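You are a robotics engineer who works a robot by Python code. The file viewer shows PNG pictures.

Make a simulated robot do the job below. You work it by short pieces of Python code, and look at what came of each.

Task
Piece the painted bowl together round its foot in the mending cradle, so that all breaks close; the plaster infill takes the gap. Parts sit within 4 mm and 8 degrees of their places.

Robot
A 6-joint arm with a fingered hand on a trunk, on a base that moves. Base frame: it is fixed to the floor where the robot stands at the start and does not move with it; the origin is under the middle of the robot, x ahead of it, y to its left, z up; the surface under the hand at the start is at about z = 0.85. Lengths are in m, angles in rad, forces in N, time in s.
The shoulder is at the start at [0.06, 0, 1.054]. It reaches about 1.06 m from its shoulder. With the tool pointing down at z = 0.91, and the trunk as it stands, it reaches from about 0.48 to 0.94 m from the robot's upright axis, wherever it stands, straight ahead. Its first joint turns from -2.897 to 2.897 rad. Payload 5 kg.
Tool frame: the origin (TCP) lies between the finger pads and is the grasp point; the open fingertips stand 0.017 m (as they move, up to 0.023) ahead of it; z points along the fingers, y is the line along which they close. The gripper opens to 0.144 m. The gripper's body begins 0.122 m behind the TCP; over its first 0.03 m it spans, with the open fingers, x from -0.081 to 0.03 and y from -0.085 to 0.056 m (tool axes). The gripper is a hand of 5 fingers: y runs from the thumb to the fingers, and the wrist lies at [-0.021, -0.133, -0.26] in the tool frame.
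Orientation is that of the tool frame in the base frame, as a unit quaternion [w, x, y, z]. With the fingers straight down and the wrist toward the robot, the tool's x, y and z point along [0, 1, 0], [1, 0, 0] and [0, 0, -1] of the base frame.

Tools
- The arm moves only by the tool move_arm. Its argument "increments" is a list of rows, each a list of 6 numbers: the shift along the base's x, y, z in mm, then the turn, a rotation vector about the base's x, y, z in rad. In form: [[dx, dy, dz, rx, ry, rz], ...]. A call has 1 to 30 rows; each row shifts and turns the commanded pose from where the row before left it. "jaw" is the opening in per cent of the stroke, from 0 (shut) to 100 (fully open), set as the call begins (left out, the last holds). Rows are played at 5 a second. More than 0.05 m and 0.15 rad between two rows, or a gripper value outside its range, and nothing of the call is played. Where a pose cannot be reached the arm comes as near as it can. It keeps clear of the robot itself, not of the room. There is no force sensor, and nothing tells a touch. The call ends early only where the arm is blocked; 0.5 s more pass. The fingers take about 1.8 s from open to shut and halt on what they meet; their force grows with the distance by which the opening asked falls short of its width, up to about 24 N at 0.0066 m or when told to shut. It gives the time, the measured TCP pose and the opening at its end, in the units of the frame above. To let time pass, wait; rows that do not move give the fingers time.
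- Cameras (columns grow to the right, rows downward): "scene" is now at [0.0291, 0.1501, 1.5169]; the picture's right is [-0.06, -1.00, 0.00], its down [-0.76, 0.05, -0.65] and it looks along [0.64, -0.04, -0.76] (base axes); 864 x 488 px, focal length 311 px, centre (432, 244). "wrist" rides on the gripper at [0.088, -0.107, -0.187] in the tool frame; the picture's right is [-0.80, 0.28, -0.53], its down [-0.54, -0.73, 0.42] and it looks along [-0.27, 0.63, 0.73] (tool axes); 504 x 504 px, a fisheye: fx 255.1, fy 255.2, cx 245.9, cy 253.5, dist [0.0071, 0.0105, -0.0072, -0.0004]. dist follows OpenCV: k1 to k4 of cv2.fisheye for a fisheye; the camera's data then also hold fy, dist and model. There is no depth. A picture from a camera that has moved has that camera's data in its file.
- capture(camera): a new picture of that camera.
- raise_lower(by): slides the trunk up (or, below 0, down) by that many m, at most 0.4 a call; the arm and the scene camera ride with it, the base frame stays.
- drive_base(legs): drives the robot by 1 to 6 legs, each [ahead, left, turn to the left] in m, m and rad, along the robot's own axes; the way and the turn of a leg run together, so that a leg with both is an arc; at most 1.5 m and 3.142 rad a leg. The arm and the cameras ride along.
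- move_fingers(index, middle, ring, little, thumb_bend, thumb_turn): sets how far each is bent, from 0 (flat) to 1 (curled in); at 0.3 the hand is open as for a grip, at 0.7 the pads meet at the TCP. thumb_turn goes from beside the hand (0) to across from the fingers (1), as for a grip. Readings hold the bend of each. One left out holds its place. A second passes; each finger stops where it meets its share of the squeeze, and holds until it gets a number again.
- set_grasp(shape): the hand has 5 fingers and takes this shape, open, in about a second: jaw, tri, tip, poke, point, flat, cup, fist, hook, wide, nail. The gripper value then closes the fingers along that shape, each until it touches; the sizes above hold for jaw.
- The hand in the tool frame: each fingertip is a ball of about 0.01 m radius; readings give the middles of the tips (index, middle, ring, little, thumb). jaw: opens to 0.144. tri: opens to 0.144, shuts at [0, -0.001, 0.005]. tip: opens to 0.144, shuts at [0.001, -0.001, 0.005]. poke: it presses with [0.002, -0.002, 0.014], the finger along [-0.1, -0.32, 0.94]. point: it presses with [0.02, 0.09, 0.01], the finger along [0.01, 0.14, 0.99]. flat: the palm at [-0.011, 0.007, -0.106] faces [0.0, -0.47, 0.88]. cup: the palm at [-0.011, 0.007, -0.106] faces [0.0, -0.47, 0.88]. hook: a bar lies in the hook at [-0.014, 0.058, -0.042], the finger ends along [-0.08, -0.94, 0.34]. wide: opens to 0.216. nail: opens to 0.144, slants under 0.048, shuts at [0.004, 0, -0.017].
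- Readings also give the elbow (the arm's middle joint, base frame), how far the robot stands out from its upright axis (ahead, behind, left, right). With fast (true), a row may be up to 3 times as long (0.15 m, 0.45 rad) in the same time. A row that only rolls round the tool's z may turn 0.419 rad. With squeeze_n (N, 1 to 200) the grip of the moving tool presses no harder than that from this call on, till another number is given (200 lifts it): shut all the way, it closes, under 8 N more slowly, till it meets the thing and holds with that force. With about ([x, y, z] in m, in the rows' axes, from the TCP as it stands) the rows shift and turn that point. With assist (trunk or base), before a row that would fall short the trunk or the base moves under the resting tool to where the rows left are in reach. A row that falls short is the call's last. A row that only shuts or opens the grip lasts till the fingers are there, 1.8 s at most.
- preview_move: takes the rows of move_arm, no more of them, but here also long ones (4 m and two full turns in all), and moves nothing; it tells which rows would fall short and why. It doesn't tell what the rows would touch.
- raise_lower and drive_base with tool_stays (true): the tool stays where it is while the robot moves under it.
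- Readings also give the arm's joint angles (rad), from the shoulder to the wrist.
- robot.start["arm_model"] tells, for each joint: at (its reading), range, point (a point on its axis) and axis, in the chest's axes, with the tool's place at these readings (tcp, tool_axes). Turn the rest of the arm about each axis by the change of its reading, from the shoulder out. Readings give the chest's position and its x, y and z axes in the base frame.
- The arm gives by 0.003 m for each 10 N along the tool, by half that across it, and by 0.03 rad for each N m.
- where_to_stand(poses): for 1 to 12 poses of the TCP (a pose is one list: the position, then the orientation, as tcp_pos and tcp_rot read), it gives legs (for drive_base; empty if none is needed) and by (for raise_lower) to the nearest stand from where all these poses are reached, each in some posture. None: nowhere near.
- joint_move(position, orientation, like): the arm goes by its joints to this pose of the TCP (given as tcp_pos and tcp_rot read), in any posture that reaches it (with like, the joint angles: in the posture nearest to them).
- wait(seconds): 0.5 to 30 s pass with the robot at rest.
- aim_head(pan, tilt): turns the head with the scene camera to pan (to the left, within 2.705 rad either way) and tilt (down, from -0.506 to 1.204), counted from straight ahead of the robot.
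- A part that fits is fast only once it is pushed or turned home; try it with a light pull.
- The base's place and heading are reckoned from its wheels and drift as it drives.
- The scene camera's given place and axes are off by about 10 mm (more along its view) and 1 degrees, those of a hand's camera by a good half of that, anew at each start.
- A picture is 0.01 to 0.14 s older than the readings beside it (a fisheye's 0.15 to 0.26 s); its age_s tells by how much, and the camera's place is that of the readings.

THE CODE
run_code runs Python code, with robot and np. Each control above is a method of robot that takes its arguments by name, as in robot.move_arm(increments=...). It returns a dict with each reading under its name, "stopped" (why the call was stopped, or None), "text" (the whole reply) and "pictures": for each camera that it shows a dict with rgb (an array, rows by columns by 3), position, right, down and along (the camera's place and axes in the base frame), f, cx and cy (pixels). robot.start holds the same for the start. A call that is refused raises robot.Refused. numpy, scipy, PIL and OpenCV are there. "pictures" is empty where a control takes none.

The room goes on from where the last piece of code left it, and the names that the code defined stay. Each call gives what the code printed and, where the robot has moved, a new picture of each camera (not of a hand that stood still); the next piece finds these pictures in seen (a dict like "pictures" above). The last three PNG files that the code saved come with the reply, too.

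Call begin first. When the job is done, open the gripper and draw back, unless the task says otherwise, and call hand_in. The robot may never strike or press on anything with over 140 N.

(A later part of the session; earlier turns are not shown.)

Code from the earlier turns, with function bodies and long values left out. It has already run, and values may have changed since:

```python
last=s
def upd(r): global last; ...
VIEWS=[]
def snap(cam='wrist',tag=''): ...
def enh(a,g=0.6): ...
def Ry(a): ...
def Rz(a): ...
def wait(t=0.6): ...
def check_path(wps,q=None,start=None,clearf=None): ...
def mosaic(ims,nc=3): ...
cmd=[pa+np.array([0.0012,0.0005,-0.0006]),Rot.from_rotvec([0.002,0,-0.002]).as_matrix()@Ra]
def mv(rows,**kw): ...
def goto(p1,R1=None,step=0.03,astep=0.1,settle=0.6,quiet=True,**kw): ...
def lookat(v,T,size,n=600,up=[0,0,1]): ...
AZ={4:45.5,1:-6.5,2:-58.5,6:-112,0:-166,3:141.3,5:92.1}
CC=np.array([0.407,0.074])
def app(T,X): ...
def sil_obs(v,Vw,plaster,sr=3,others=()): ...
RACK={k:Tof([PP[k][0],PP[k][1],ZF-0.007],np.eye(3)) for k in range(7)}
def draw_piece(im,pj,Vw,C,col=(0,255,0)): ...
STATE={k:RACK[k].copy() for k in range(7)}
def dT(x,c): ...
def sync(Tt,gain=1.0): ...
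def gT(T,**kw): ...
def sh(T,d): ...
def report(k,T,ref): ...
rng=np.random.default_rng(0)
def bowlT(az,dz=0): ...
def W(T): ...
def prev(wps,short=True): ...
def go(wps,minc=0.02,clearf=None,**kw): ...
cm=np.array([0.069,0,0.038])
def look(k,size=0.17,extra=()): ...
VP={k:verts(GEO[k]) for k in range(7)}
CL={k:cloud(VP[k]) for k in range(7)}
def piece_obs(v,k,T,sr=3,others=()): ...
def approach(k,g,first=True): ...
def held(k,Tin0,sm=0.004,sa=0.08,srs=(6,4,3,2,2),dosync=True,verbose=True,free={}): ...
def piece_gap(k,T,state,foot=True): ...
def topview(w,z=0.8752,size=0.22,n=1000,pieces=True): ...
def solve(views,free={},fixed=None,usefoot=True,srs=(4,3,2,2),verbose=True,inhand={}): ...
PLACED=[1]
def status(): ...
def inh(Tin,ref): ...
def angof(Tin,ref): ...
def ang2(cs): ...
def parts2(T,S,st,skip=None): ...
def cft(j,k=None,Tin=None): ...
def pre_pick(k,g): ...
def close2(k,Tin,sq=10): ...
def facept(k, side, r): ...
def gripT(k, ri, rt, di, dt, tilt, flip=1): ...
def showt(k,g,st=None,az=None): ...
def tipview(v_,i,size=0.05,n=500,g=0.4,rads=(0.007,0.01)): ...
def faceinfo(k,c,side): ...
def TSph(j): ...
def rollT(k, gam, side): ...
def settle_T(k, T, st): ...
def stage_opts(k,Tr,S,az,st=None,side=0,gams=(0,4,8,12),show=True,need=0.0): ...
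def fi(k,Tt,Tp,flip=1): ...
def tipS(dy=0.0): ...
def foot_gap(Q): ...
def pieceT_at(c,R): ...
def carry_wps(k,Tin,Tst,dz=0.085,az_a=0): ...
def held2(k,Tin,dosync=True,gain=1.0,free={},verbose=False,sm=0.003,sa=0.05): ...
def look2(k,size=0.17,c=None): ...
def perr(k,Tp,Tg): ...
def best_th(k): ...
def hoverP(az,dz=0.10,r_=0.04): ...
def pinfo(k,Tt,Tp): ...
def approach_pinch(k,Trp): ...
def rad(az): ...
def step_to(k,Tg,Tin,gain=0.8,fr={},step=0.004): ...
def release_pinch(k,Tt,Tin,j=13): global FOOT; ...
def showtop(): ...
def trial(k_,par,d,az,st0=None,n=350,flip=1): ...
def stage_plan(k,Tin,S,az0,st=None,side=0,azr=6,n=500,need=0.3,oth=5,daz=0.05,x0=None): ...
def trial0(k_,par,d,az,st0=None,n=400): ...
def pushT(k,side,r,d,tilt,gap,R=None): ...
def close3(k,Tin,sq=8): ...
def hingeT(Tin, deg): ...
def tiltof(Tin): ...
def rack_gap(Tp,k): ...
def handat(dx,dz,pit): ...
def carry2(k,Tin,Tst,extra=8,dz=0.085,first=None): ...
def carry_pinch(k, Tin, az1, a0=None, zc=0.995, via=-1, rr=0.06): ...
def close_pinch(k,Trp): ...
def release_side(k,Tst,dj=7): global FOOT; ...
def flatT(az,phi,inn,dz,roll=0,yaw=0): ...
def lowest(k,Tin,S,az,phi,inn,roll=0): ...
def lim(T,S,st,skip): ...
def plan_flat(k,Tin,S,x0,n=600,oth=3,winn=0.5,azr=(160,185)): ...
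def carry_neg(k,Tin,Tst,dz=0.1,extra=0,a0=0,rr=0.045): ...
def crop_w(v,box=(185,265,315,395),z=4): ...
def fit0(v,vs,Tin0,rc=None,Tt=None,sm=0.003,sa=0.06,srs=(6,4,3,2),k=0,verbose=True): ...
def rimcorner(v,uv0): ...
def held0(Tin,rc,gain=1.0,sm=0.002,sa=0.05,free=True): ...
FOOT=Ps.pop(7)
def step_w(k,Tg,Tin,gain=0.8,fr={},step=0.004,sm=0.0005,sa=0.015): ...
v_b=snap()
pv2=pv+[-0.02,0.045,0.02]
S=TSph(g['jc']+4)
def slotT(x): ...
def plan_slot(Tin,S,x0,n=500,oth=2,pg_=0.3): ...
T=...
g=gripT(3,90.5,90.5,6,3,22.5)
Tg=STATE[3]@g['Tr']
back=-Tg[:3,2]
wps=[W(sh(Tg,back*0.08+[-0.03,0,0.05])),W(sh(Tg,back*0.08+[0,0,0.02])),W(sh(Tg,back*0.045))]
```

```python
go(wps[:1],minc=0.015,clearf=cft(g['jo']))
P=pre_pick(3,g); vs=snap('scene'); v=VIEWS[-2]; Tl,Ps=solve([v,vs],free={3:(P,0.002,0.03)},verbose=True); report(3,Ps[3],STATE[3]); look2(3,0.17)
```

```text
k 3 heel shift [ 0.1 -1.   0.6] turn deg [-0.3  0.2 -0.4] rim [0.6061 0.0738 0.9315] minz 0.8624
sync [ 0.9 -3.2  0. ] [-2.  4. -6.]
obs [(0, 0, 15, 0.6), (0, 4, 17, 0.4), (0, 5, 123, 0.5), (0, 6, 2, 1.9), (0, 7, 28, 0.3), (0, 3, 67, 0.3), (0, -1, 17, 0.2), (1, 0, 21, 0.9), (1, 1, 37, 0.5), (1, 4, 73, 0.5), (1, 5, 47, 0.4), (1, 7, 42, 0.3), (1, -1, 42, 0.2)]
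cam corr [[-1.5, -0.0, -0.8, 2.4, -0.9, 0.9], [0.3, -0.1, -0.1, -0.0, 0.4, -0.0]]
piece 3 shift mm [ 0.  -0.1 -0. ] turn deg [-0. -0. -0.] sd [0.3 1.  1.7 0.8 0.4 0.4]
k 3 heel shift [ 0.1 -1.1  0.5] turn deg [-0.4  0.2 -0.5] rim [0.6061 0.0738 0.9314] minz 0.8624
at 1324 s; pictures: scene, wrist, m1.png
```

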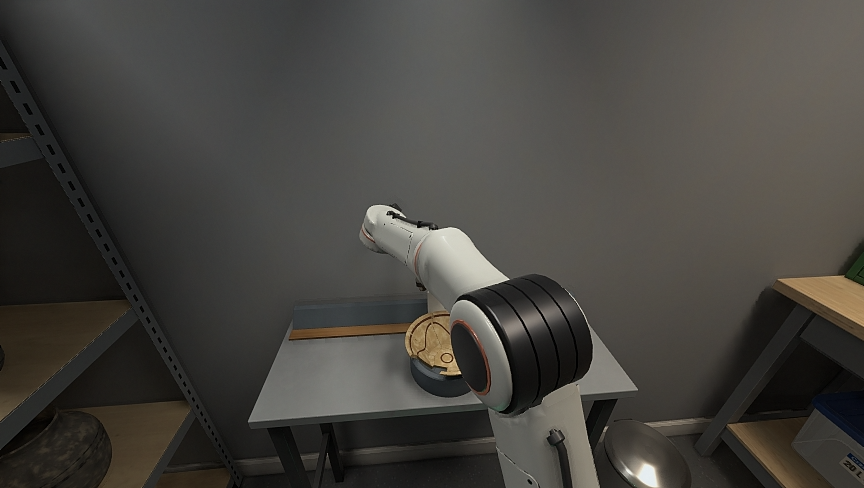

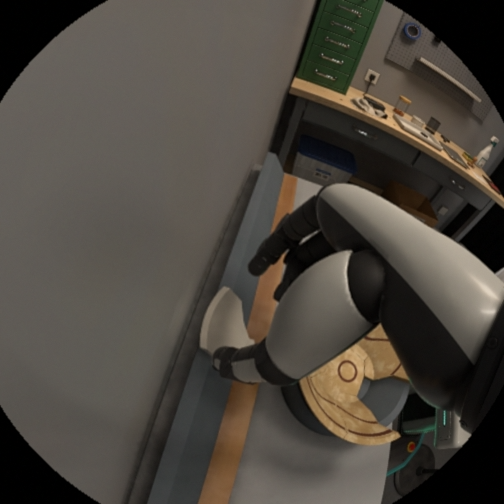

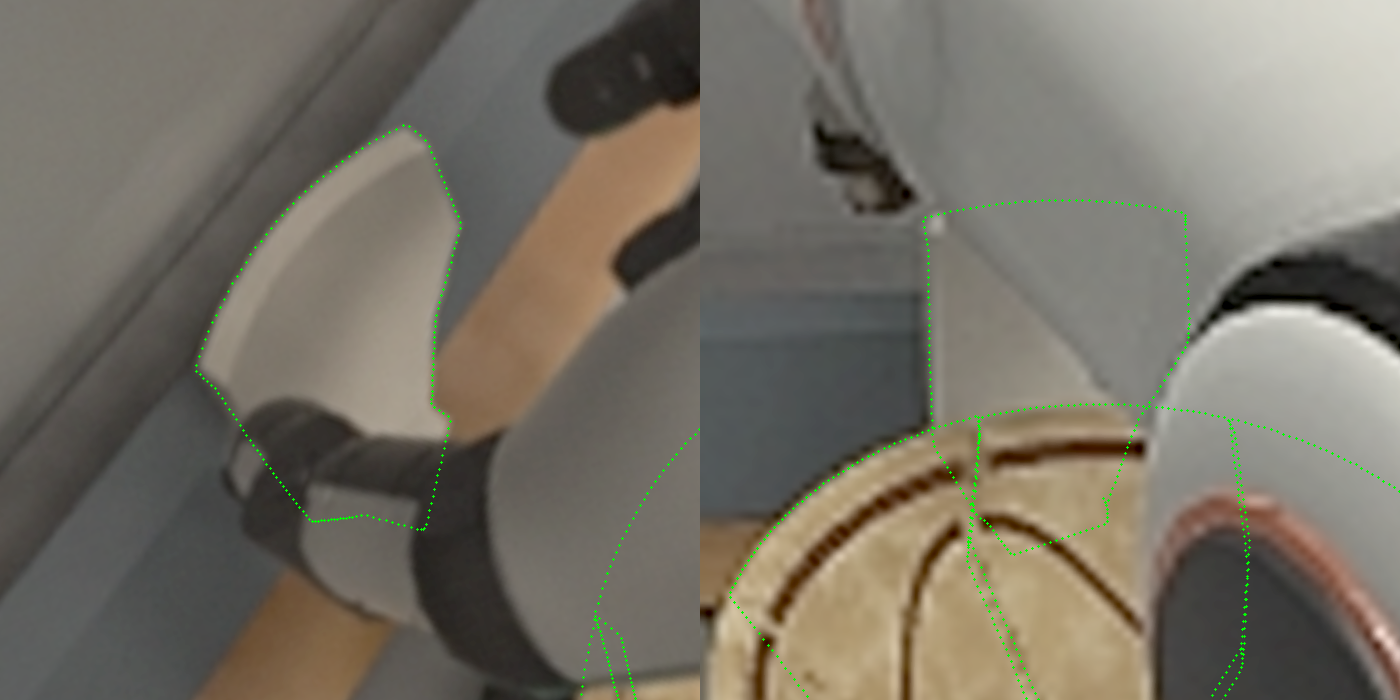

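```python
STATE[3]=sh(Ps[3],[0,0.0003,-0.0003]); g=gripT(3,90,90,6.3,3,23)
Tg=approach(3,g); v=snap(); Tl,Ps=solve([v],free={3:(STATE[3],0.0006,0.008)},verbose=True); report(3,Ps[3],STATE[3]); fi(3,Tl[0],Ps[3]); print(lim(Tl[0],tipS(0),STATE,3)); look(3,0.17)
```

```text
sync [-1.5  0.9  0.3] [-3. -6.  3.]
sync [-0.2 -0.2 -0.1] [ 5. -3.  4.]
sync [0.3 0.5 0.1] [-4.  8. -5.]
off (tool axes) [-1.   0.4 -0. ]
sync [-0.9 -0.3 -0.4] [ 2.  0. -5.]
obs [(0, 5, 113, 0.5), (0, 7, 37, 0.3), (0, 3, 46, 0.3), (0, -1, 10, 0.2)]
cam corr [[-1.0, 0.0, -0.1, 3.2, -0.6, 1.3]]
piece 3 shift mm [-0.3  0.1 -0.1] turn deg [0. 0. 0.] sd [0.3 0.4 0.5 0.4 0.3 0.3]
k 3 heel shift [-0.3  0.1 -0.1] turn deg [0. 0. 0.] rim [0.6059 0.0741 0.931 ] minz 0.862
   idx ['d 14.7 r 88.4 under top 5.1'] th ['d 13.2 r 89.8 under top 4.5']
{'wall': (20, 9.1), 'rack': (0, 8.9), 1: (11, 7.5), 2: (11, 9.6)}
at 1330 s; pictures: scene, wrist, m1.png
```

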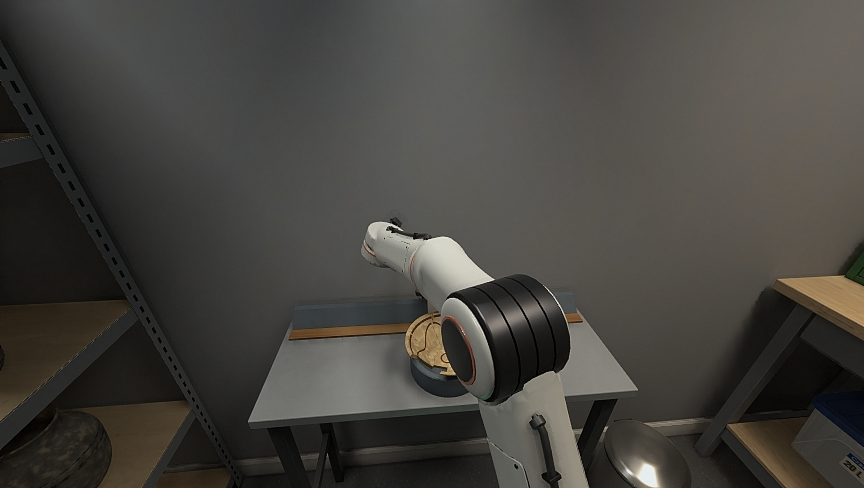

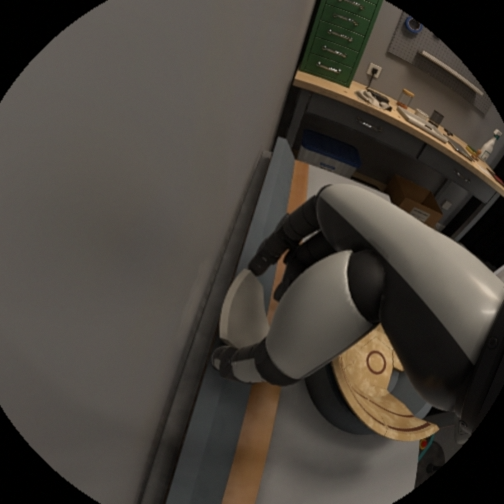

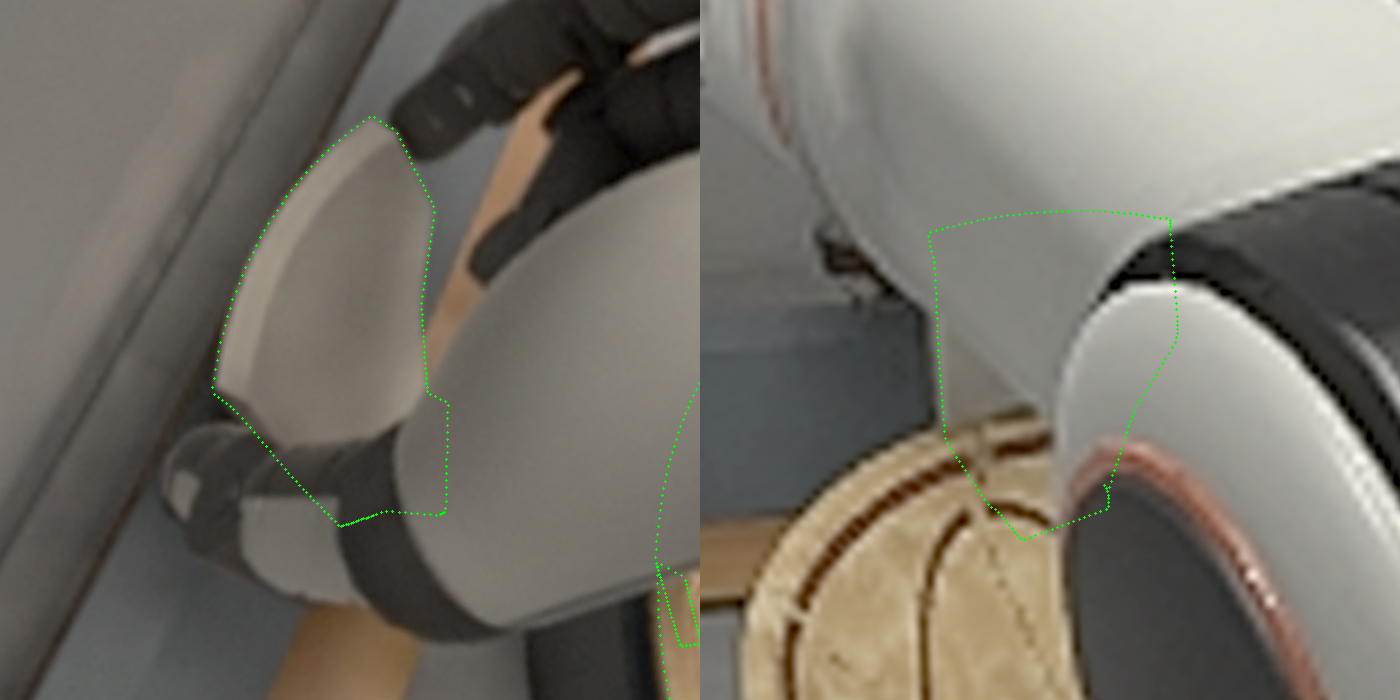

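```python
gT(Tg,step=0.003); Tin=np.linalg.inv(g['Tr']); Tinp=Tin.copy()
mv([[0]*6],jaw=0,squeeze_n=4); wait(1.2); Tt,Tin=held(3,Tin,dosync=False,verbose=False,sm=0.0015,sa=0.04); inh(Tin,Tinp); fi(3,Tt,Tt@Tin)
mv([[0]*6]*2,squeeze_n=9); wait(1.2); Tt,Tin=held(3,Tin,dosync=False,verbose=False,sm=0.0015,sa=0.04); inh(Tin,Tinp); fi(3,Tt,Tt@Tin); print(last['gripper_width'])
Tin_a=Tin.copy(); vv=[VIEWS[-1]]
for d in (0.002,0.003,0.005):
    goto(cmd[0]+np.array([-0.25,0,0.97])*d,step=0.002); Tt,Tin=held(3,Tin,dosync=False,verbose=False,sm=0.001,sa=0.04); inh(Tin,Tin_a); vv.append(VIEWS[-1]); print('  minz %.4f'%app(Tt@Tin,VP[3])[:,2].min(),last['gripper_width'])
    if angof(Tin,Tin_a)>6: break
fi(3,Tt,Tt@Tin); mosaic([enh(crop_w(v_,(180,250,310,380)),0.7) for v_ in vv],2).save('m2.png'); look(3)
```

```text
in-hand change: centre [-0.4  1.  -0.6] deg [-0.2  0.1  0.1] [[-0.0003, 0.0452, 0.0054], [-0.0118, -0.0056, -0.0783], [0.0003, -0.0471, 0.0045]]
   idx ['d 10.0 r 89.5 under top 4.8'] th ['d 7.6 r 90.6 under top 3.6']
  in-hand change: centre [-0.3  1.3 -0.8] deg [-0.3  0.2 -0. ] [[-0.0004, 0.0441, 0.0063], [-0.0114, -0.0027, -0.0828], [0.0003, -0.0471, 0.0045]]
   idx ['d 9.2 r 89.7 under top 5.8'] th ['d 7.3 r 90.5 under top 3.1']
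0.0679
  in-hand change: centre [ 0.6  0.1 -0. ] deg [ 0.9 -1.5 -0.2] [[-0.0004, 0.0441, 0.0063], [-0.012, -0.0033, -0.0829], [0.0003, -0.0471, 0.0045]]
  minz 0.8631 0.0678
  in-hand change: centre [ 0.9  0.3 -0.1] deg [ 1.  -2.  -0.5] [[-0.0004, 0.0441, 0.0063], [-0.012, -0.0033, -0.0829], [0.0003, -0.0471, 0.0045]]
  minz 0.8649 0.0678
  in-hand change: centre [ 1.   0.4 -0.1] deg [ 0.6 -2.  -0.5] [[-0.0004, 0.0441, 0.0063], [-0.012, -0.0033, -0.0829], [0.0003, -0.0471, 0.0045]]
  minz 0.8689 0.0678
   idx ['d 9.4 r 89.9 under top 5.8'] th ['d 7.2 r 89.9 under top 3.3']
at 1339 s; pictures: scene, wrist, m2.png, m1.png
```

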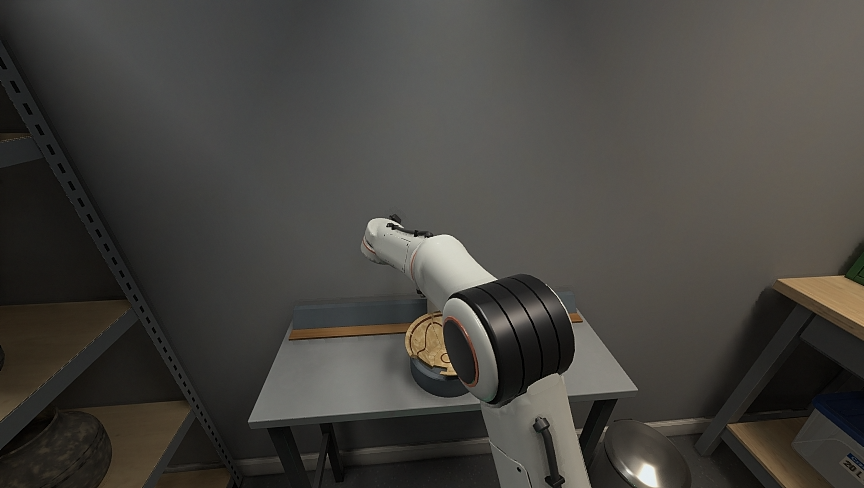

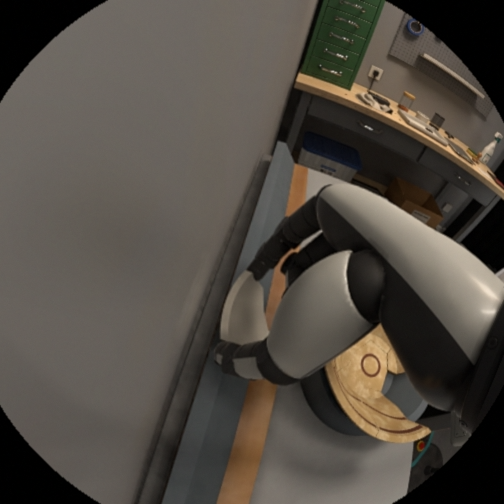

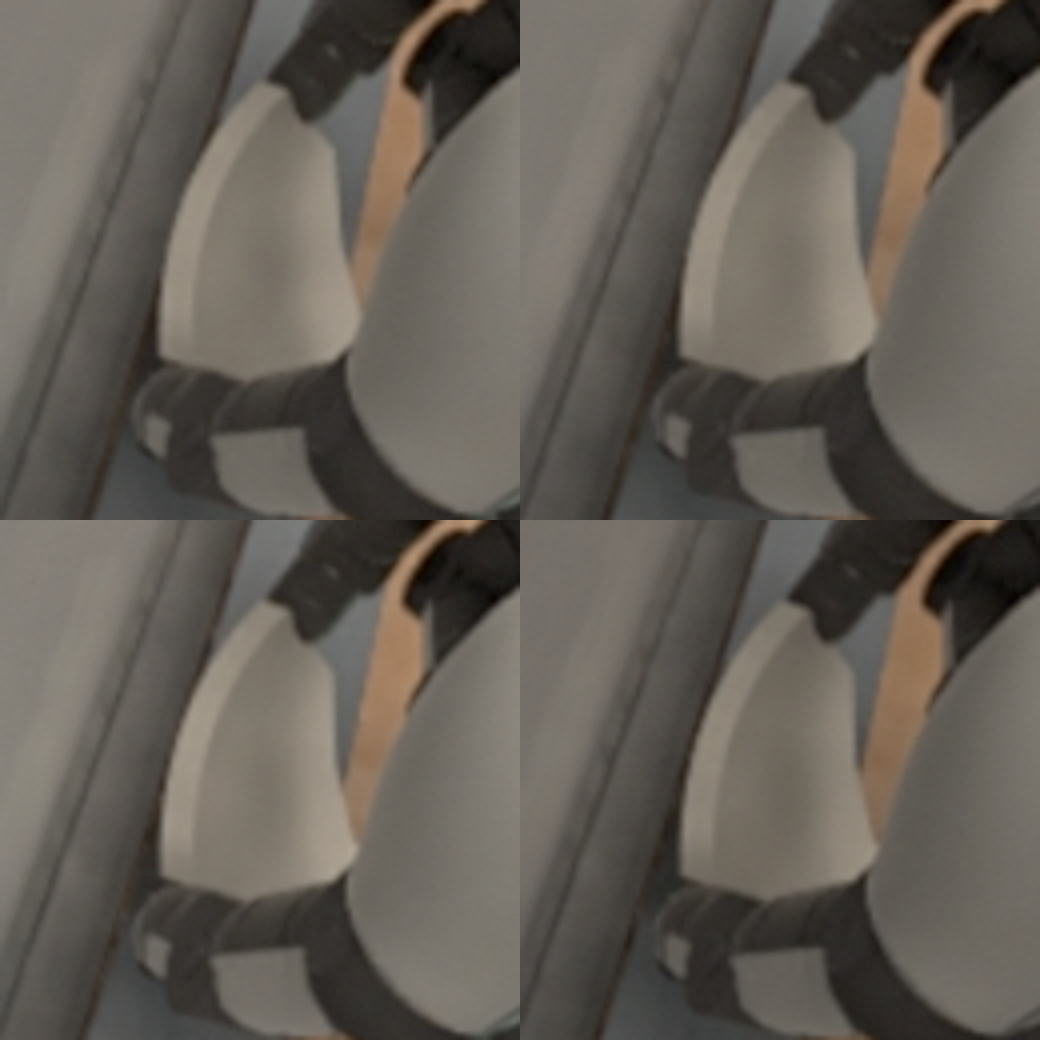

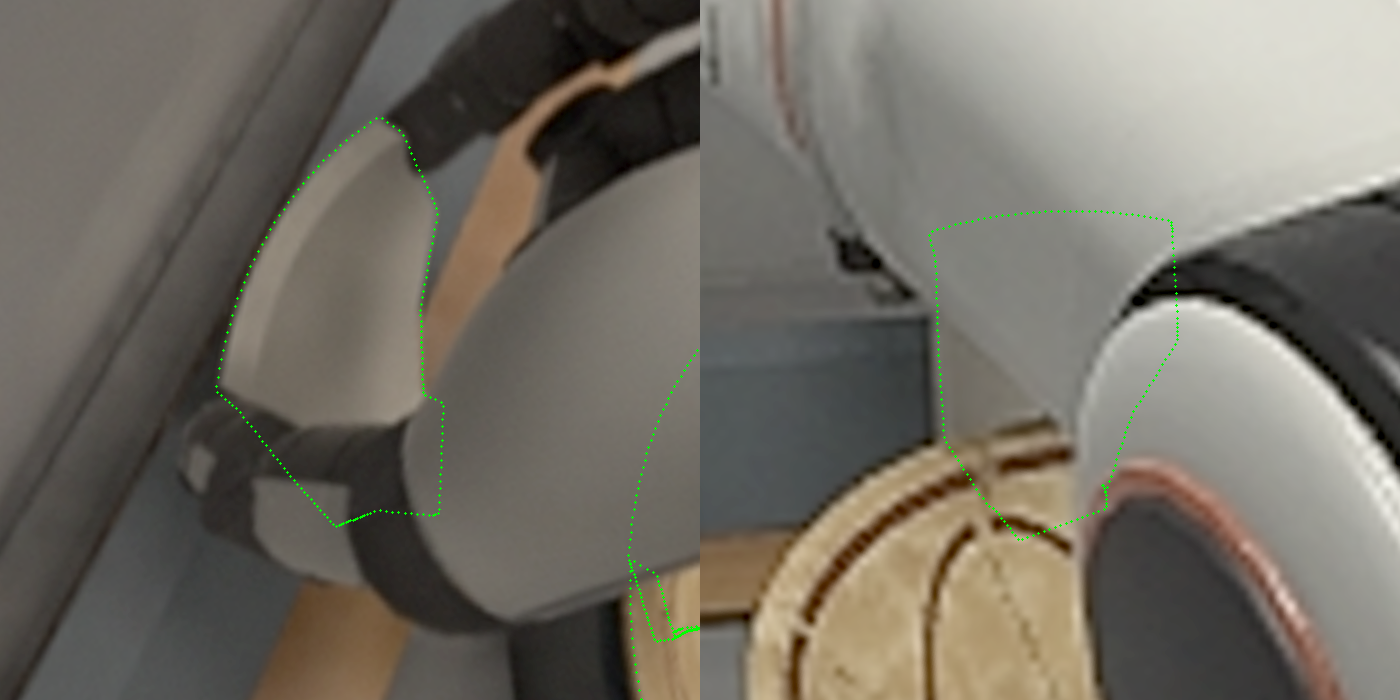

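```python
sync(Tt); Tin_a=Tin.copy()
wps=[(cmd[0]+[-0.006,0,0.03],cmd[1]),(cmd[0]+[-0.009,0,0.105],cmd[1])]
print(check_path(wps,start=cmd,clearf=cft(49,3,Tin)),prev(wps))
go(wps,minc=0.003,clearf=cft(49,3,Tin),step=0.008)
Tt,Tin=held(3,Tin,verbose=False,sm=0.001,sa=0.05); inh(Tin,Tin_a); fi(3,Tt,Tt@Tin)
Tst=plan_slot(Tin,tipS(0.003),[3.5,0,2.3,0.5,18.5,0],n=400)
def carry3(k,Tin,Tst,extra=-10,zt=1.02):
    iT=np.linalg.inv(Tin); azs=AZ[3]; Ru=Ry(-extra)@Rz(-azs)@Tst[:3,:3]; Ts_=[]
    for t in np.linspace(0,1,5):
        a_=azs*t; Ts_.append(pieceT_at([*(CC+0.05*rad(a_)[:2]),zt],Rz(a_)@Ru))
    Ts_.append(sh(Tst,[0,0,0.05])); return [W(T_@iT) for T_ in Ts_]
allw=carry3(3,Tin,Tst); print(check_path(allw,start=cmd,clearf=cft(49,3,Tin)),prev(allw+[W(Tst@np.linalg.inv(Tin))]))
look(3)
```

```text
sync [-0.2 -0.  -0.8] [1. 2. 4.]
{'clear': 0.0141, 'ikerr': 0.0, 'jump': 0.1, 'm5': 1.55, 'q': array([-0.3595,  0.3992,  0.    ,  1.2696, -1.2767,  1.7451,  1.6585])} every row is in reach
sync [ 0.3 -0.3  0.9] [-1.  0. -2.]
  in-hand change: centre [-0.9 -0.4  0.3] deg [-1.5  1.2  0.5] [[-0.0004, 0.0441, 0.0063], [-0.012, -0.0033, -0.0829], [0.0003, -0.0471, 0.0045]]
   idx ['d 9.6 r 89.9 under top 7.2'] th ['d 6.9 r 90.7 under top 3.1']
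x [ 3.1 -0.6  2.8 -1.  18.9 -0.3] cost 14.0 com up 13.4 tab z 0.5 {'cradle': 27.4, 0: 7.4, 4: 25.3, 5: 3.3} {'cradle': 0.5, 'foot': 0.4, 0: 0.3, 4: 20.0, 5: 0.3, 6: 20.0} tool tilt 41
{'clear': 0.0275, 'ikerr': 0.0, 'jump': 0.27, 'm5': 0.64, 'q': array([ 0.2029,  0.2483,  0.    ,  1.6903,  0.2947,  1.8357, -1.5839])} every row is in reach
at 1343 s; pictures: scene, wrist, m1.png
```

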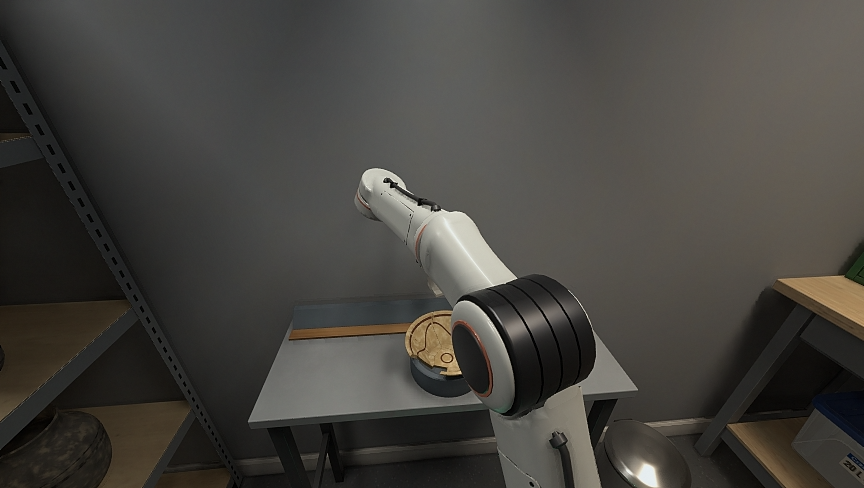

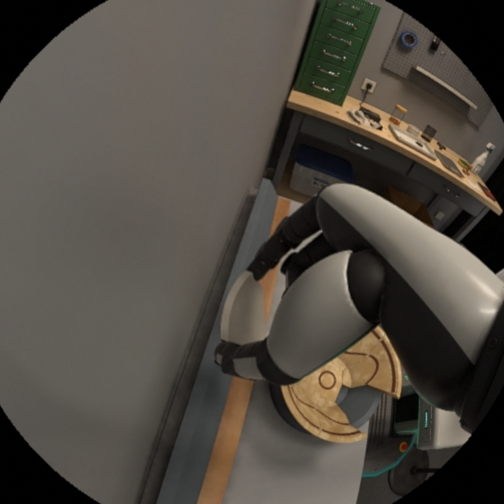

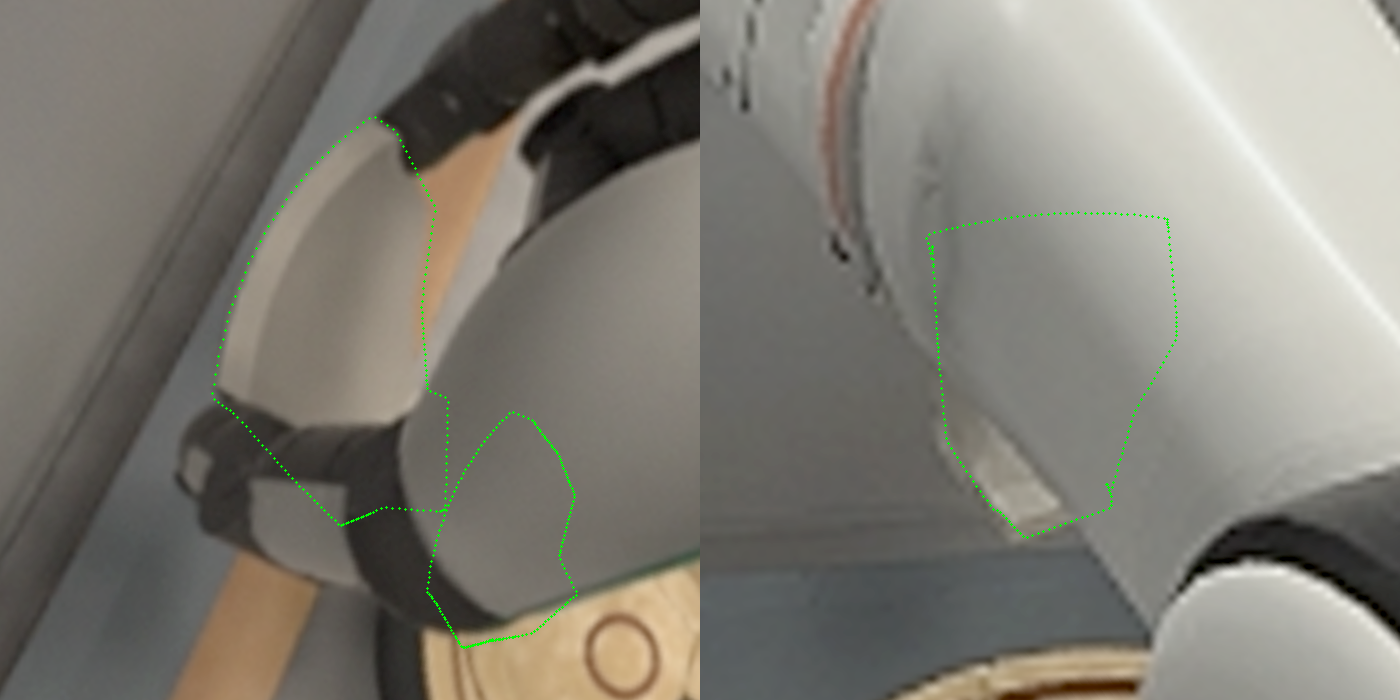

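```python
go(allw,minc=0.012,clearf=cft(49,3,Tin),step=0.012,astep=0.06)
v=snap(); vs=snap('scene')
Tl,Ps=solve([v],inhand={3:(Tin,0.0015,0.08)},srs=(6,4,3,2),verbose=True); Tl,Ps=solve([v,vs],free={3:(Tl[0]@Ps[3],0.003,0.05)},srs=(4,3,2,2),verbose=True); Tt=Tl[0]; Tn=np.linalg.inv(Tt)@Ps[3]; sync(Tt); inh(Tn,Tin_a); fi(3,Tt,Ps[3]); perr(3,Ps[3],sh(Tst,[0,0,0.05])); look2(3,0.18)
```

```text
obs [(0, 0, 122, 0.6), (0, 1, 5, 0.5), (0, 2, 106, 0.4), (0, 5, 38, 0.4), (0, 6, 134, 0.6), (0, 3, 45, 0.3)]
cam corr [[-0.1, 3.3, -1.3, -0.6, 0.4, 1.1]]
piece 3 shift mm [ 0.8 -0.8  1. ] turn deg [2.8 2.9 0.8] sd [0.7 0.9 1.2 2.9 0.9 1.4]
obs [(0, 0, 122, 0.6), (0, 1, 5, 0.5), (0, 2, 106, 0.4), (0, 5, 37, 0.4), (0, 6, 134, 0.6), (0, 3, 43, 0.2), (1, 0, 23, 0.9), (1, 1, 26, 0.5), (1, 2, 33, 0.3), (1, 4, 35, 0.4), (1, 5, 65, 0.6), (1, 6, 61, 0.4), (1, 7, 24, 0.3), (1, 3, 42, 0.2), (1, -1, 39, 0.2)]
cam corr [[-0.1, 3.3, -1.3, -0.6, 0.5, 1.1], [0.6, -0.2, -0.4, 0.2, 0.3, -0.2]]
piece 3 shift mm [-0.1 -0.1  0.5] turn deg [ 1.5 -0.5 -0.3] sd [0.4 0.5 0.4 0.8 0.3 0.6]
sync [0.9 3.8 0.2] [ 4.  6. -1.]
  in-hand change: centre [0.5 0.5 0.1] deg [-0.2 -2.3  1. ] [[-0.0002, 0.0426, 0.0059], [-0.012, -0.0033, -0.0829], [0.0003, -0.0471, 0.0045]]
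   idx ['d 8.6 r 89.5 under top 5.6'] th ['d 6.4 r 91.0 under top 5.3']
   piece err: centre [-0.9  4.1  0.4] tab [-4.   5.7 -1.2] deg [1.6 3.8 0.8] {'cradle': 28.1, 'foot': 44.8, 0: 20.0, 4: 20.0, 5: 20.0}
at 1358 s; pictures: scene, wrist, m1.png
```

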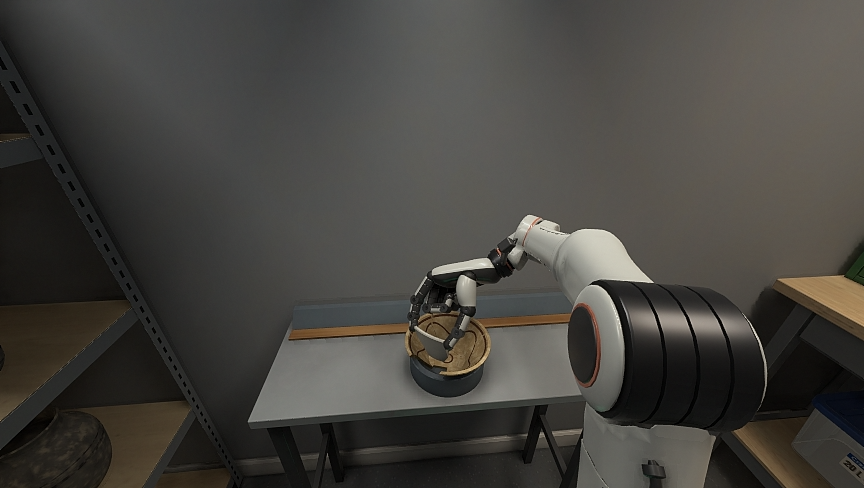

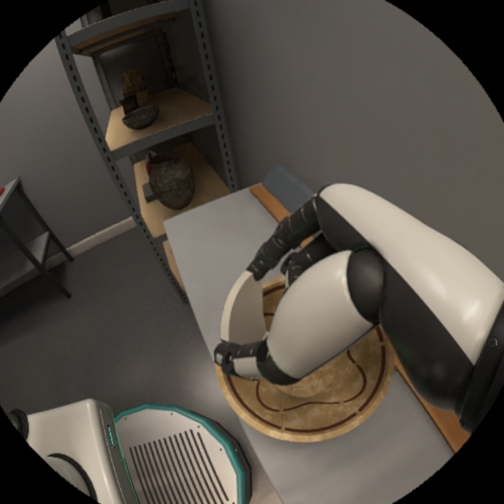

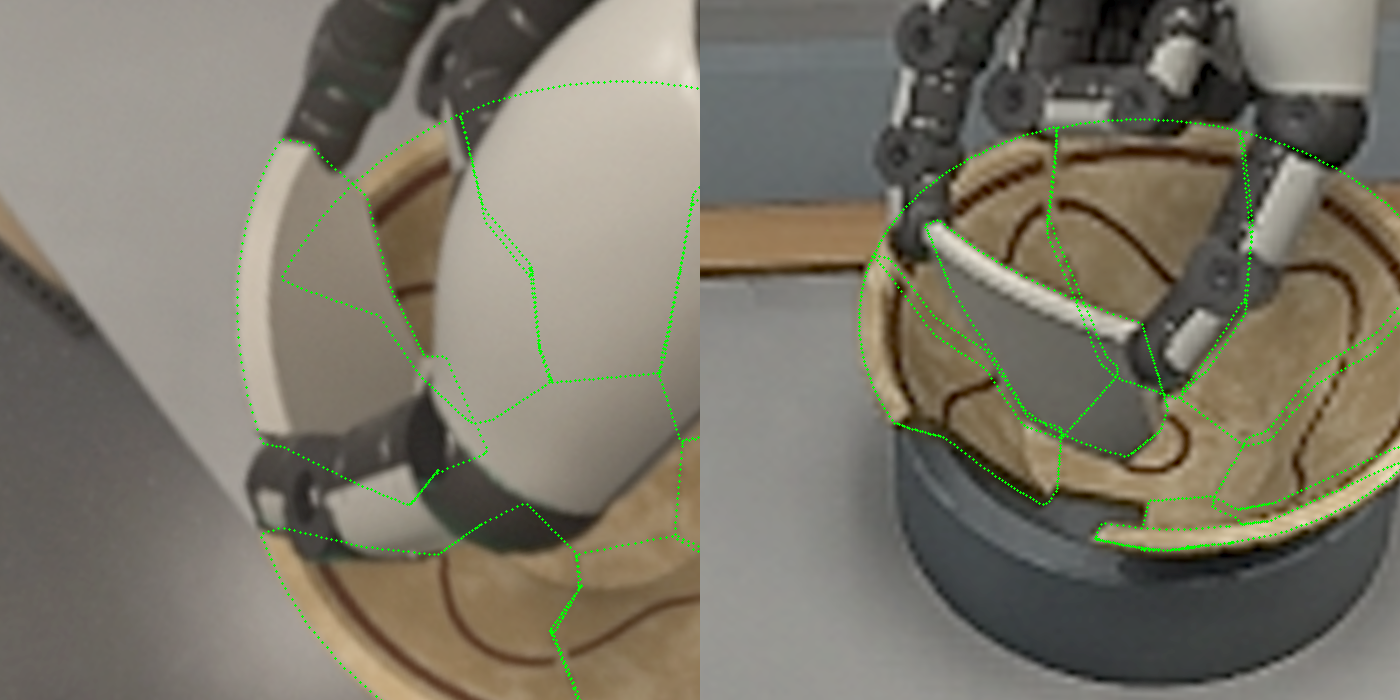

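```python
Tin=Tn; STATE[3]=Ps[3]
old=[w for w in VIEWS[-40:] if w['cam']=='wrist' and np.linalg.norm(w['tp']-pv2)<0.01][-1:]
print(len(old))
vws=[v,vs,v_b]+old
Tl,Ps=solve(vws,free={**{m:(STATE[m],0.002,0.03) for m in PLACED},7:(FOOT,0.002,0.03)},fixed=[],srs=(4,3,2,2),verbose=True)
FOOT=Ps.pop(7); STATE.update(Ps); status()
for m in PLACED: print(m,'minz %.1f'%((app(STATE[m],VP[m])[:,2].min()-0.8702)*1000),piece_gap(m,STATE[m],{a:b for a,b in STATE.items() if a!=3}))
```

```text
1
obs [(0, 1, 5, 0.4), (0, 2, 106, 0.4), (0, 6, 134, 0.5), (0, 5, 37, 0.4), (0, 0, 122, 0.6), (1, 1, 26, 0.4), (1, 4, 36, 0.5), (1, 2, 34, 0.2), (1, 6, 61, 0.4), (1, 5, 57, 0.6), (1, 0, 26, 1.0), (1, 7, 23, 0.3), (1, -1, 40, 0.5), (2, 1, 121, 0.4), (2, 4, 119, 0.4), (2, 2, 117, 0.6), (2, 6, 100, 0.5), (2, 5, 73, 0.4), (2, 0, 95, 0.4), (2, 7, 38, 0.2), (2, -1, 2, 0.9), (3, 1, 103, 0.3), (3, 4, 118, 0.5), (3, 2, 103, 0.4), (3, 6, 121, 0.4), (3, 5, 124, 0.4), (3, 0, 110, 0.5), (3, 7, 38, 0.2)]
cam corr [[0.0, 2.3, -1.0, -0.2, -0.3, 0.8], [0.4, -0.4, -0.1, -0.4, -0.1, -0.9], [-1.9, 0.3, -1.0, 0.6, 1.7, 1.3], [-0.2, -0.4, 0.0, 0.1, 0.0, -0.7]]
piece 1 shift mm [ 0.2 -1.   0.4] turn deg [ 0.  -0.1 -0. ] sd [0.3 0.3 0.3 0.3 0.2 0.2]
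piece 4 shift mm [ 0.2 -1.   0.4] turn deg [ 0.  -0.1 -0. ] sd [0.3 0.3 0.3 0.2 0.2 0.1]
piece 2 shift mm [ 0.2 -1.   0.3] turn deg [ 0.1 -0.   0. ] sd [0.3 0.3 0.3 0.2 0.2 0.1]
piece 6 shift mm [ 0.2 -0.9  0.3] turn deg [ 0.2 -0.  -0.1] sd [0.3 0.3 0.3 0.1 0.2 0.1]
piece 5 shift mm [ 0.3 -0.9  0.2] turn deg [-0.1 -0.3 -0.1] sd [0.3 0.3 0.3 0.2 0.2 0.2]
piece 0 shift mm [ 0.2 -1.   0.2] turn deg [-0.  -0.1  0.1] sd [0.3 0.3 0.3 0.2 0.2 0.1]
piece 7 shift mm [ 0.3 -0.9  0. ] turn deg [-0.   0.   0.1] sd [0.3 0.3 0.1 0.1 0.1 0.8]
foot off mm [-0.6 -0.6] deg 1.0
 k 1 centre [-0.6 -0.9 -0.3] heel [-1.1 -0.8  0. ] rim [-0.2 -1.  -0.7] deg [ 0.1  0.7 -0.1] max vertex 1.3
 k 4 centre [-1.1 -0.6  0.5] heel [-1.1 -0.5  0.5] rim [-1.1 -0.7  0.5] deg [0.2 0.  0. ] max vertex 1.5
 k 2 centre [ 0.3 -0.7 -0.2] heel [-0.2 -1.   0.1] rim [ 0.7 -0.6 -0.7] deg [-0.3  0.8  0. ] max vertex 1.2
 k 6 centre [0.8 0.9 0.4] heel [0.8 0.3 0.3] rim [0.7 1.6 0.4] deg [-0.4 -0.1  0.8] max vertex 2.0
 k 5 centre [-1.2 -0.4  0.7] heel [-1.1 -0.4  0.6] rim [-1.4 -0.5  0.8] deg [-0.3 -0.3 -0.5] max vertex 2.0
 k 0 centre [0.8 2.5 1.5] heel [1.  1.5 1.4] rim [0.6 3.6 1.6] deg [-0.5 -0.3  1.6] max vertex 4.3
1 minz 0.0 {'cradle': -0.0, 'foot': -0.5, 2: -0.7, 4: -0.7, 5: 20.0, 6: 20.0}
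4 minz 0.4 {'cradle': 0.4, 'foot': -0.0, 1: -0.7, 2: 20.0, 5: -0.7}
2 minz 0.0 {'cradle': -0.4, 'foot': 0.0, 0: 20.0, 1: -0.7, 4: 20.0, 6: -0.8}
6 minz 0.2 {'cradle': -0.4, 'foot': 0.4, 0: -1.2, 1: 20.0, 2: -0.8}
5 minz 0.4 {'cradle': 0.4, 'foot': -0.1, 0: 20.0, 1: 20.0, 4: -0.7}
0 minz 1.2 {'cradle': -0.1, 'foot': -0.3, 2: 20.0, 5: 20.0, 6: -1.2}
at 1358 s; pictures: none, as the robot has not moved
```

```python
for m in PLACED: STATE[m]=sh(STATE[m],[-0.0002,0.00095,-0.0003])
FOOT=sh(FOOT,[-0.0003,0.0009,0])
_piece_obs_full=piece_obs
NOPAINT=set()
def piece_obs(v,k,T,sr=3,others=()):
    if k in NOPAINT:
        A,B,t,uv,n=sil_obs(v,app(T,VP[k]),k==3,sr,others); return VP[k][A]*(1-t[:,None])+VP[k][B]*t[:,None],uv+0.3*n,n,np.ones(len(t))*0.4
    return _piece_obs_full(v,k,T,sr,others)
NOPAINT={0,5}
oldS=[w for w in VIEWS[-45:] if w['cam']=='scene' and np.linalg.norm(w['tp']-pv2)<0.01][-1:]
keep3=STATE[3].copy(); STATE[3]=RACK[3]
Tl,Ps=solve([v_b]+old+oldS,free={m:(STATE[m],0.002,0.03) for m in (0,5)},fixed=[1,2,4,6,7],srs=(4,3,2,2),verbose=True); STATE[3]=keep3
for m in (0,5): report(m,Ps[m],bowlT(AZ[m]))
im,pj=topview(solve.cams[1],size=0.16,n=900) if False else lookat(solve.cams[1],np.r_[CC+0.06*rad(150)[:2],0.91],0.17,900,up=[1,0,0])
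im2=im.copy()
for m in (0,5): draw_piece(im2,pj,app(Ps[m],VP[m]),solve.cams[1]['position'])
ims,pjs=lookat(solve.cams[2],np.r_[CC+0.06*rad(150)[:2],0.91],0.2,900,up=[0.3,0,1])
for m in (0,5): draw_piece(ims,pjs,app(Ps[m],VP[m]),solve.cams[2]['position'])
mosaic([im2,ims],2).save('m1.png')
```

```text
obs [(0, 1, 121, 0.4), (0, 2, 117, 0.5), (0, 4, 118, 0.4), (0, 6, 100, 0.5), (0, 7, 38, 0.2), (0, 0, 18, 0.3), (0, 5, 31, 0.2), (0, -1, 5, 0.4), (1, 1, 103, 0.3), (1, 2, 103, 0.4), (1, 4, 118, 0.5), (1, 6, 121, 0.4), (1, 7, 38, 0.2), (1, 0, 31, 0.5), (1, 5, 56, 0.2), (1, -1, 28, 0.2), (2, 1, 62, 0.3), (2, 2, 67, 0.4), (2, 4, 68, 0.3), (2, 6, 61, 0.5), (2, 7, 38, 0.2), (2, 0, 31, 0.2), (2, 5, 12, 0.8), (2, -1, 39, 0.1)]
cam corr [[-2.0, 1.2, -1.4, 1.2, 2.0, 1.8], [-0.4, 0.5, -0.3, 0.6, 0.7, -0.7], [0.2, -0.1, -0.1, 0.0, 0.4, -0.0]]
piece 0 shift mm [-0.5  0.6 -0.7] turn deg [ 0.2 -0.8 -1.2] sd [0.4 0.4 0.7 0.9 0.7 0.6]
piece 5 shift mm [-0.3 -0.   0.2] turn deg [-0.2  0.3  0.5] sd [0.2 0.3 0.5 0.6 0.6 0.4]
k 0 heel shift [0.8 0.3 0.7] turn deg [-0.4  0.5  0.4] rim [0.3089 0.0483 0.9395] minz 0.8708
k 5 heel shift [-0.3  0.1  0.6] turn deg [-0.1 -0.  -0.1] rim [0.4033 0.1736 0.9399] minz 0.8708
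at 1358 s; pictures: m1.png
```

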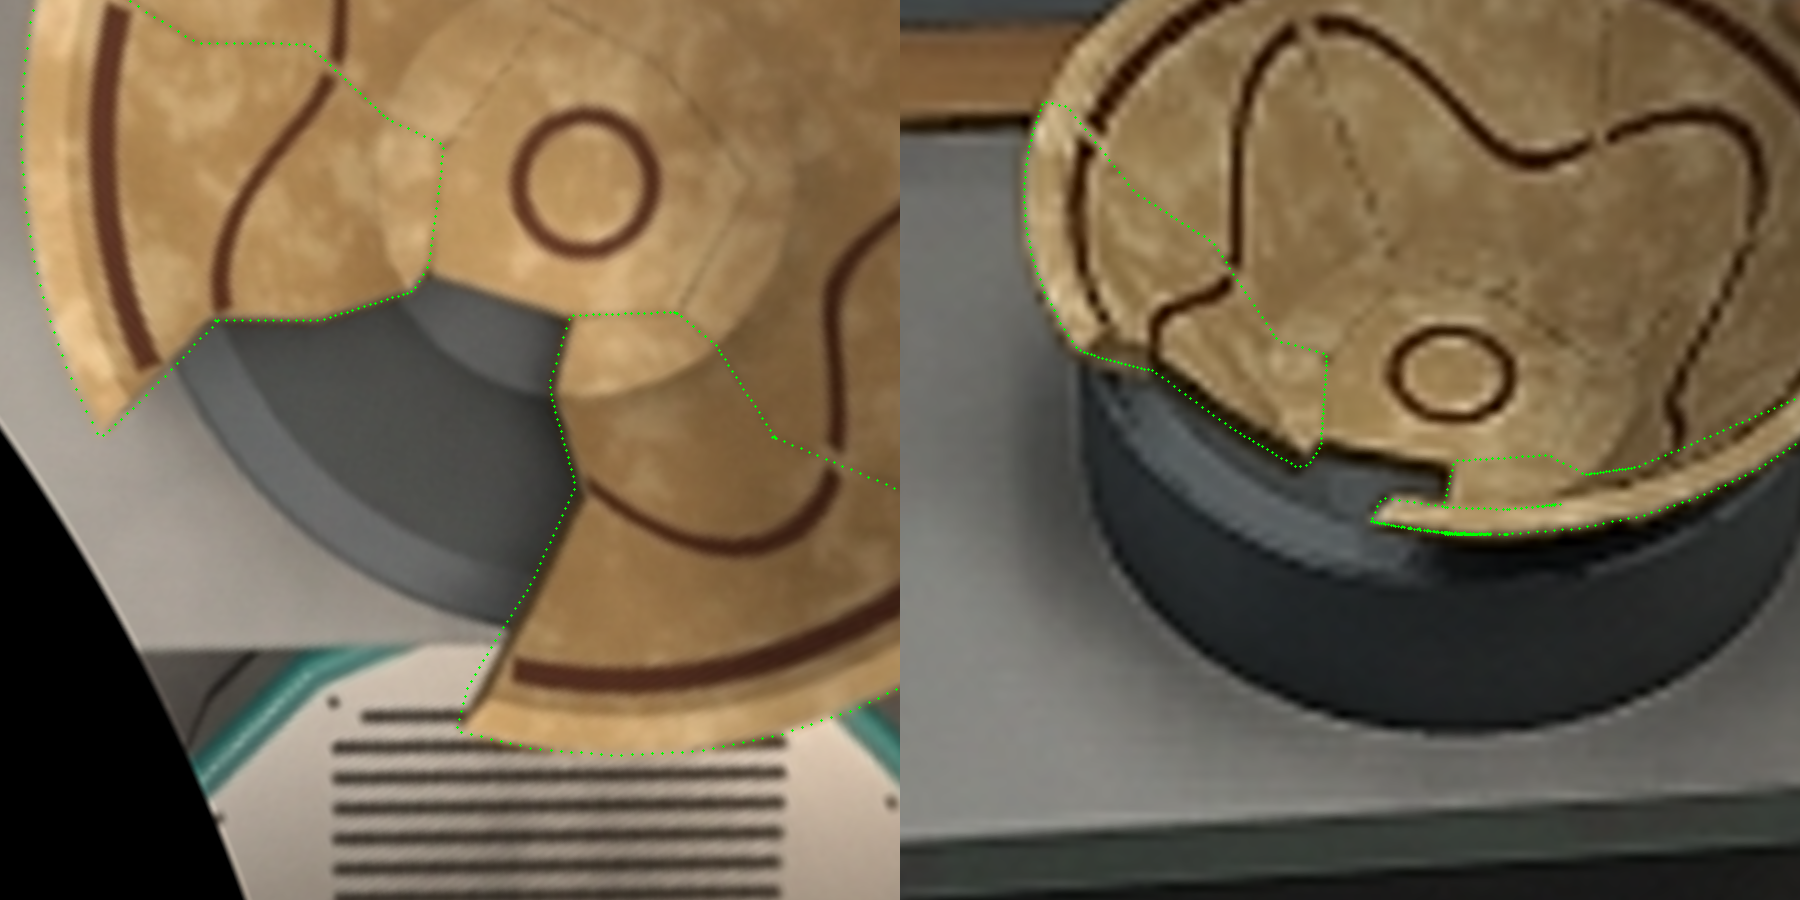

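```python
NOPAINT=set()
Tst=plan_slot(Tin,tipS(0.003),plan_slot.x,n=400); r3=rad(AZ[3])
for ro_k in (0,0.4,0.7):
    print(ro_k)
    for dz in (0.035,0.025,0.016,0.010,0.006,0.003,0.0015):
        ro=min(ro_k*dz,0.007); T=sh(Tst,r3*ro+[0,0,dz]); pg=piece_gap(3,T,STATE); print('   ',dz,round(ro*1000,1),{a:pg[a] for a in ('cradle','foot',0,5) if a in pg},parts2(T@np.linalg.inv(Tin),tipS(0),STATE,3))
```

```text
x [ 3.1 -0.5  2.7 -1.  19.   0. ] cost 13.8 com up 13.3 tab z 0.4 {'cradle': 28.4, 0: 6.2, 4: 26.9, 5: 5.1} {'cradle': 0.4, 'foot': 0.4, 0: 0.3, 4: 20.0, 5: 0.4, 6: 20.0} tool tilt 38
0
    0.035 0.0 {'cradle': 23.3, 'foot': 30.4, 0: 19.5, 5: 20.0} {0: 34.9, 5: 34.1}
    0.025 0.0 {'cradle': 17.2, 'foot': 20.5, 0: 13.4, 5: 14.0} {0: 25.9, 5: 25.0}
    0.016 0.0 {'cradle': 11.6, 'foot': 11.5, 0: 8.0, 5: 8.5} {0: 18.3, 5: 17.4}
    0.01 0.0 {'cradle': 7.9, 'foot': 5.7, 0: 4.7, 5: 5.0} {0: 13.9, 4: 34.2, 5: 12.8}
    0.006 0.0 {'cradle': 5.5, 'foot': 2.3, 0: 2.8, 5: 3.0} {'cradle': 34.4, 0: 11.3, 4: 31.7, 5: 10.3}
    0.003 0.0 {'cradle': 3.4, 'foot': 1.3, 0: 1.2, 5: 1.8} {'cradle': 31.4, 0: 9.4, 4: 30.0, 5: 8.4}
    0.0015 0.0 {'cradle': 1.9, 'foot': 0.8, 0: 0.4, 5: 1.2} {'cradle': 29.9, 0: 8.5, 4: 29.3, 5: 7.5}
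0.4
    0.035 7.0 {'cradle': 18.4, 'foot': 31.5, 0: 16.0, 5: 17.4} {0: 33.0, 5: 32.5}
    0.025 7.0 {'cradle': 12.2, 'foot': 22.0, 0: 11.0, 5: 11.4} {0: 23.5, 5: 22.9}
    0.016 6.4 {'cradle': 7.1, 'foot': 13.8, 0: 6.9, 5: 7.3} {0: 15.5, 5: 14.7}
    0.01 4.0 {'cradle': 5.1, 'foot': 7.7, 0: 4.9, 5: 4.8} {0: 11.6, 5: 10.7}
    0.006 2.4 {'cradle': 3.8, 'foot': 4.3, 0: 2.8, 5: 3.1} {'cradle': 34.4, 0: 9.7, 4: 33.0, 5: 8.8}
    0.003 1.2 {'cradle': 2.8, 'foot': 2.3, 0: 1.3, 5: 1.9} {'cradle': 31.4, 0: 8.7, 4: 30.7, 5: 7.7}
    0.0015 0.6 {'cradle': 1.9, 'foot': 1.3, 0: 0.7, 5: 1.2} {'cradle': 29.9, 0: 8.1, 4: 29.6, 5: 7.2}
0.7
    0.035 7.0 {'cradle': 18.4, 'foot': 31.5, 0: 16.0, 5: 17.4} {0: 33.0, 5: 32.5}
    0.025 7.0 {'cradle': 12.2, 'foot': 22.0, 0: 11.0, 5: 11.4} {0: 23.5, 5: 22.9}
    0.016 7.0 {'cradle': 6.7, 'foot': 14.1, 0: 6.7, 5: 7.3} {0: 15.2, 5: 14.5}
    0.01 7.0 {'cradle': 3.0, 'foot': 9.9, 0: 3.6, 5: 4.5} {0: 10.0, 5: 9.3}
    0.006 4.2 {'cradle': 2.5, 'foot': 5.9, 0: 3.0, 5: 2.8} {'cradle': 34.4, 0: 8.6, 4: 34.0, 5: 7.7}
    0.003 2.1 {'cradle': 2.1, 'foot': 3.1, 0: 1.3, 5: 1.7} {'cradle': 31.4, 0: 8.1, 4: 31.2, 5: 7.2}
    0.0015 1.1 {'cradle': 1.9, 'foot': 1.7, 0: 0.5, 5: 1.2} {'cradle': 29.9, 0: 7.8, 4: 29.8, 5: 6.9}
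at 1358 s; pictures: none, as the robot has not moved
```

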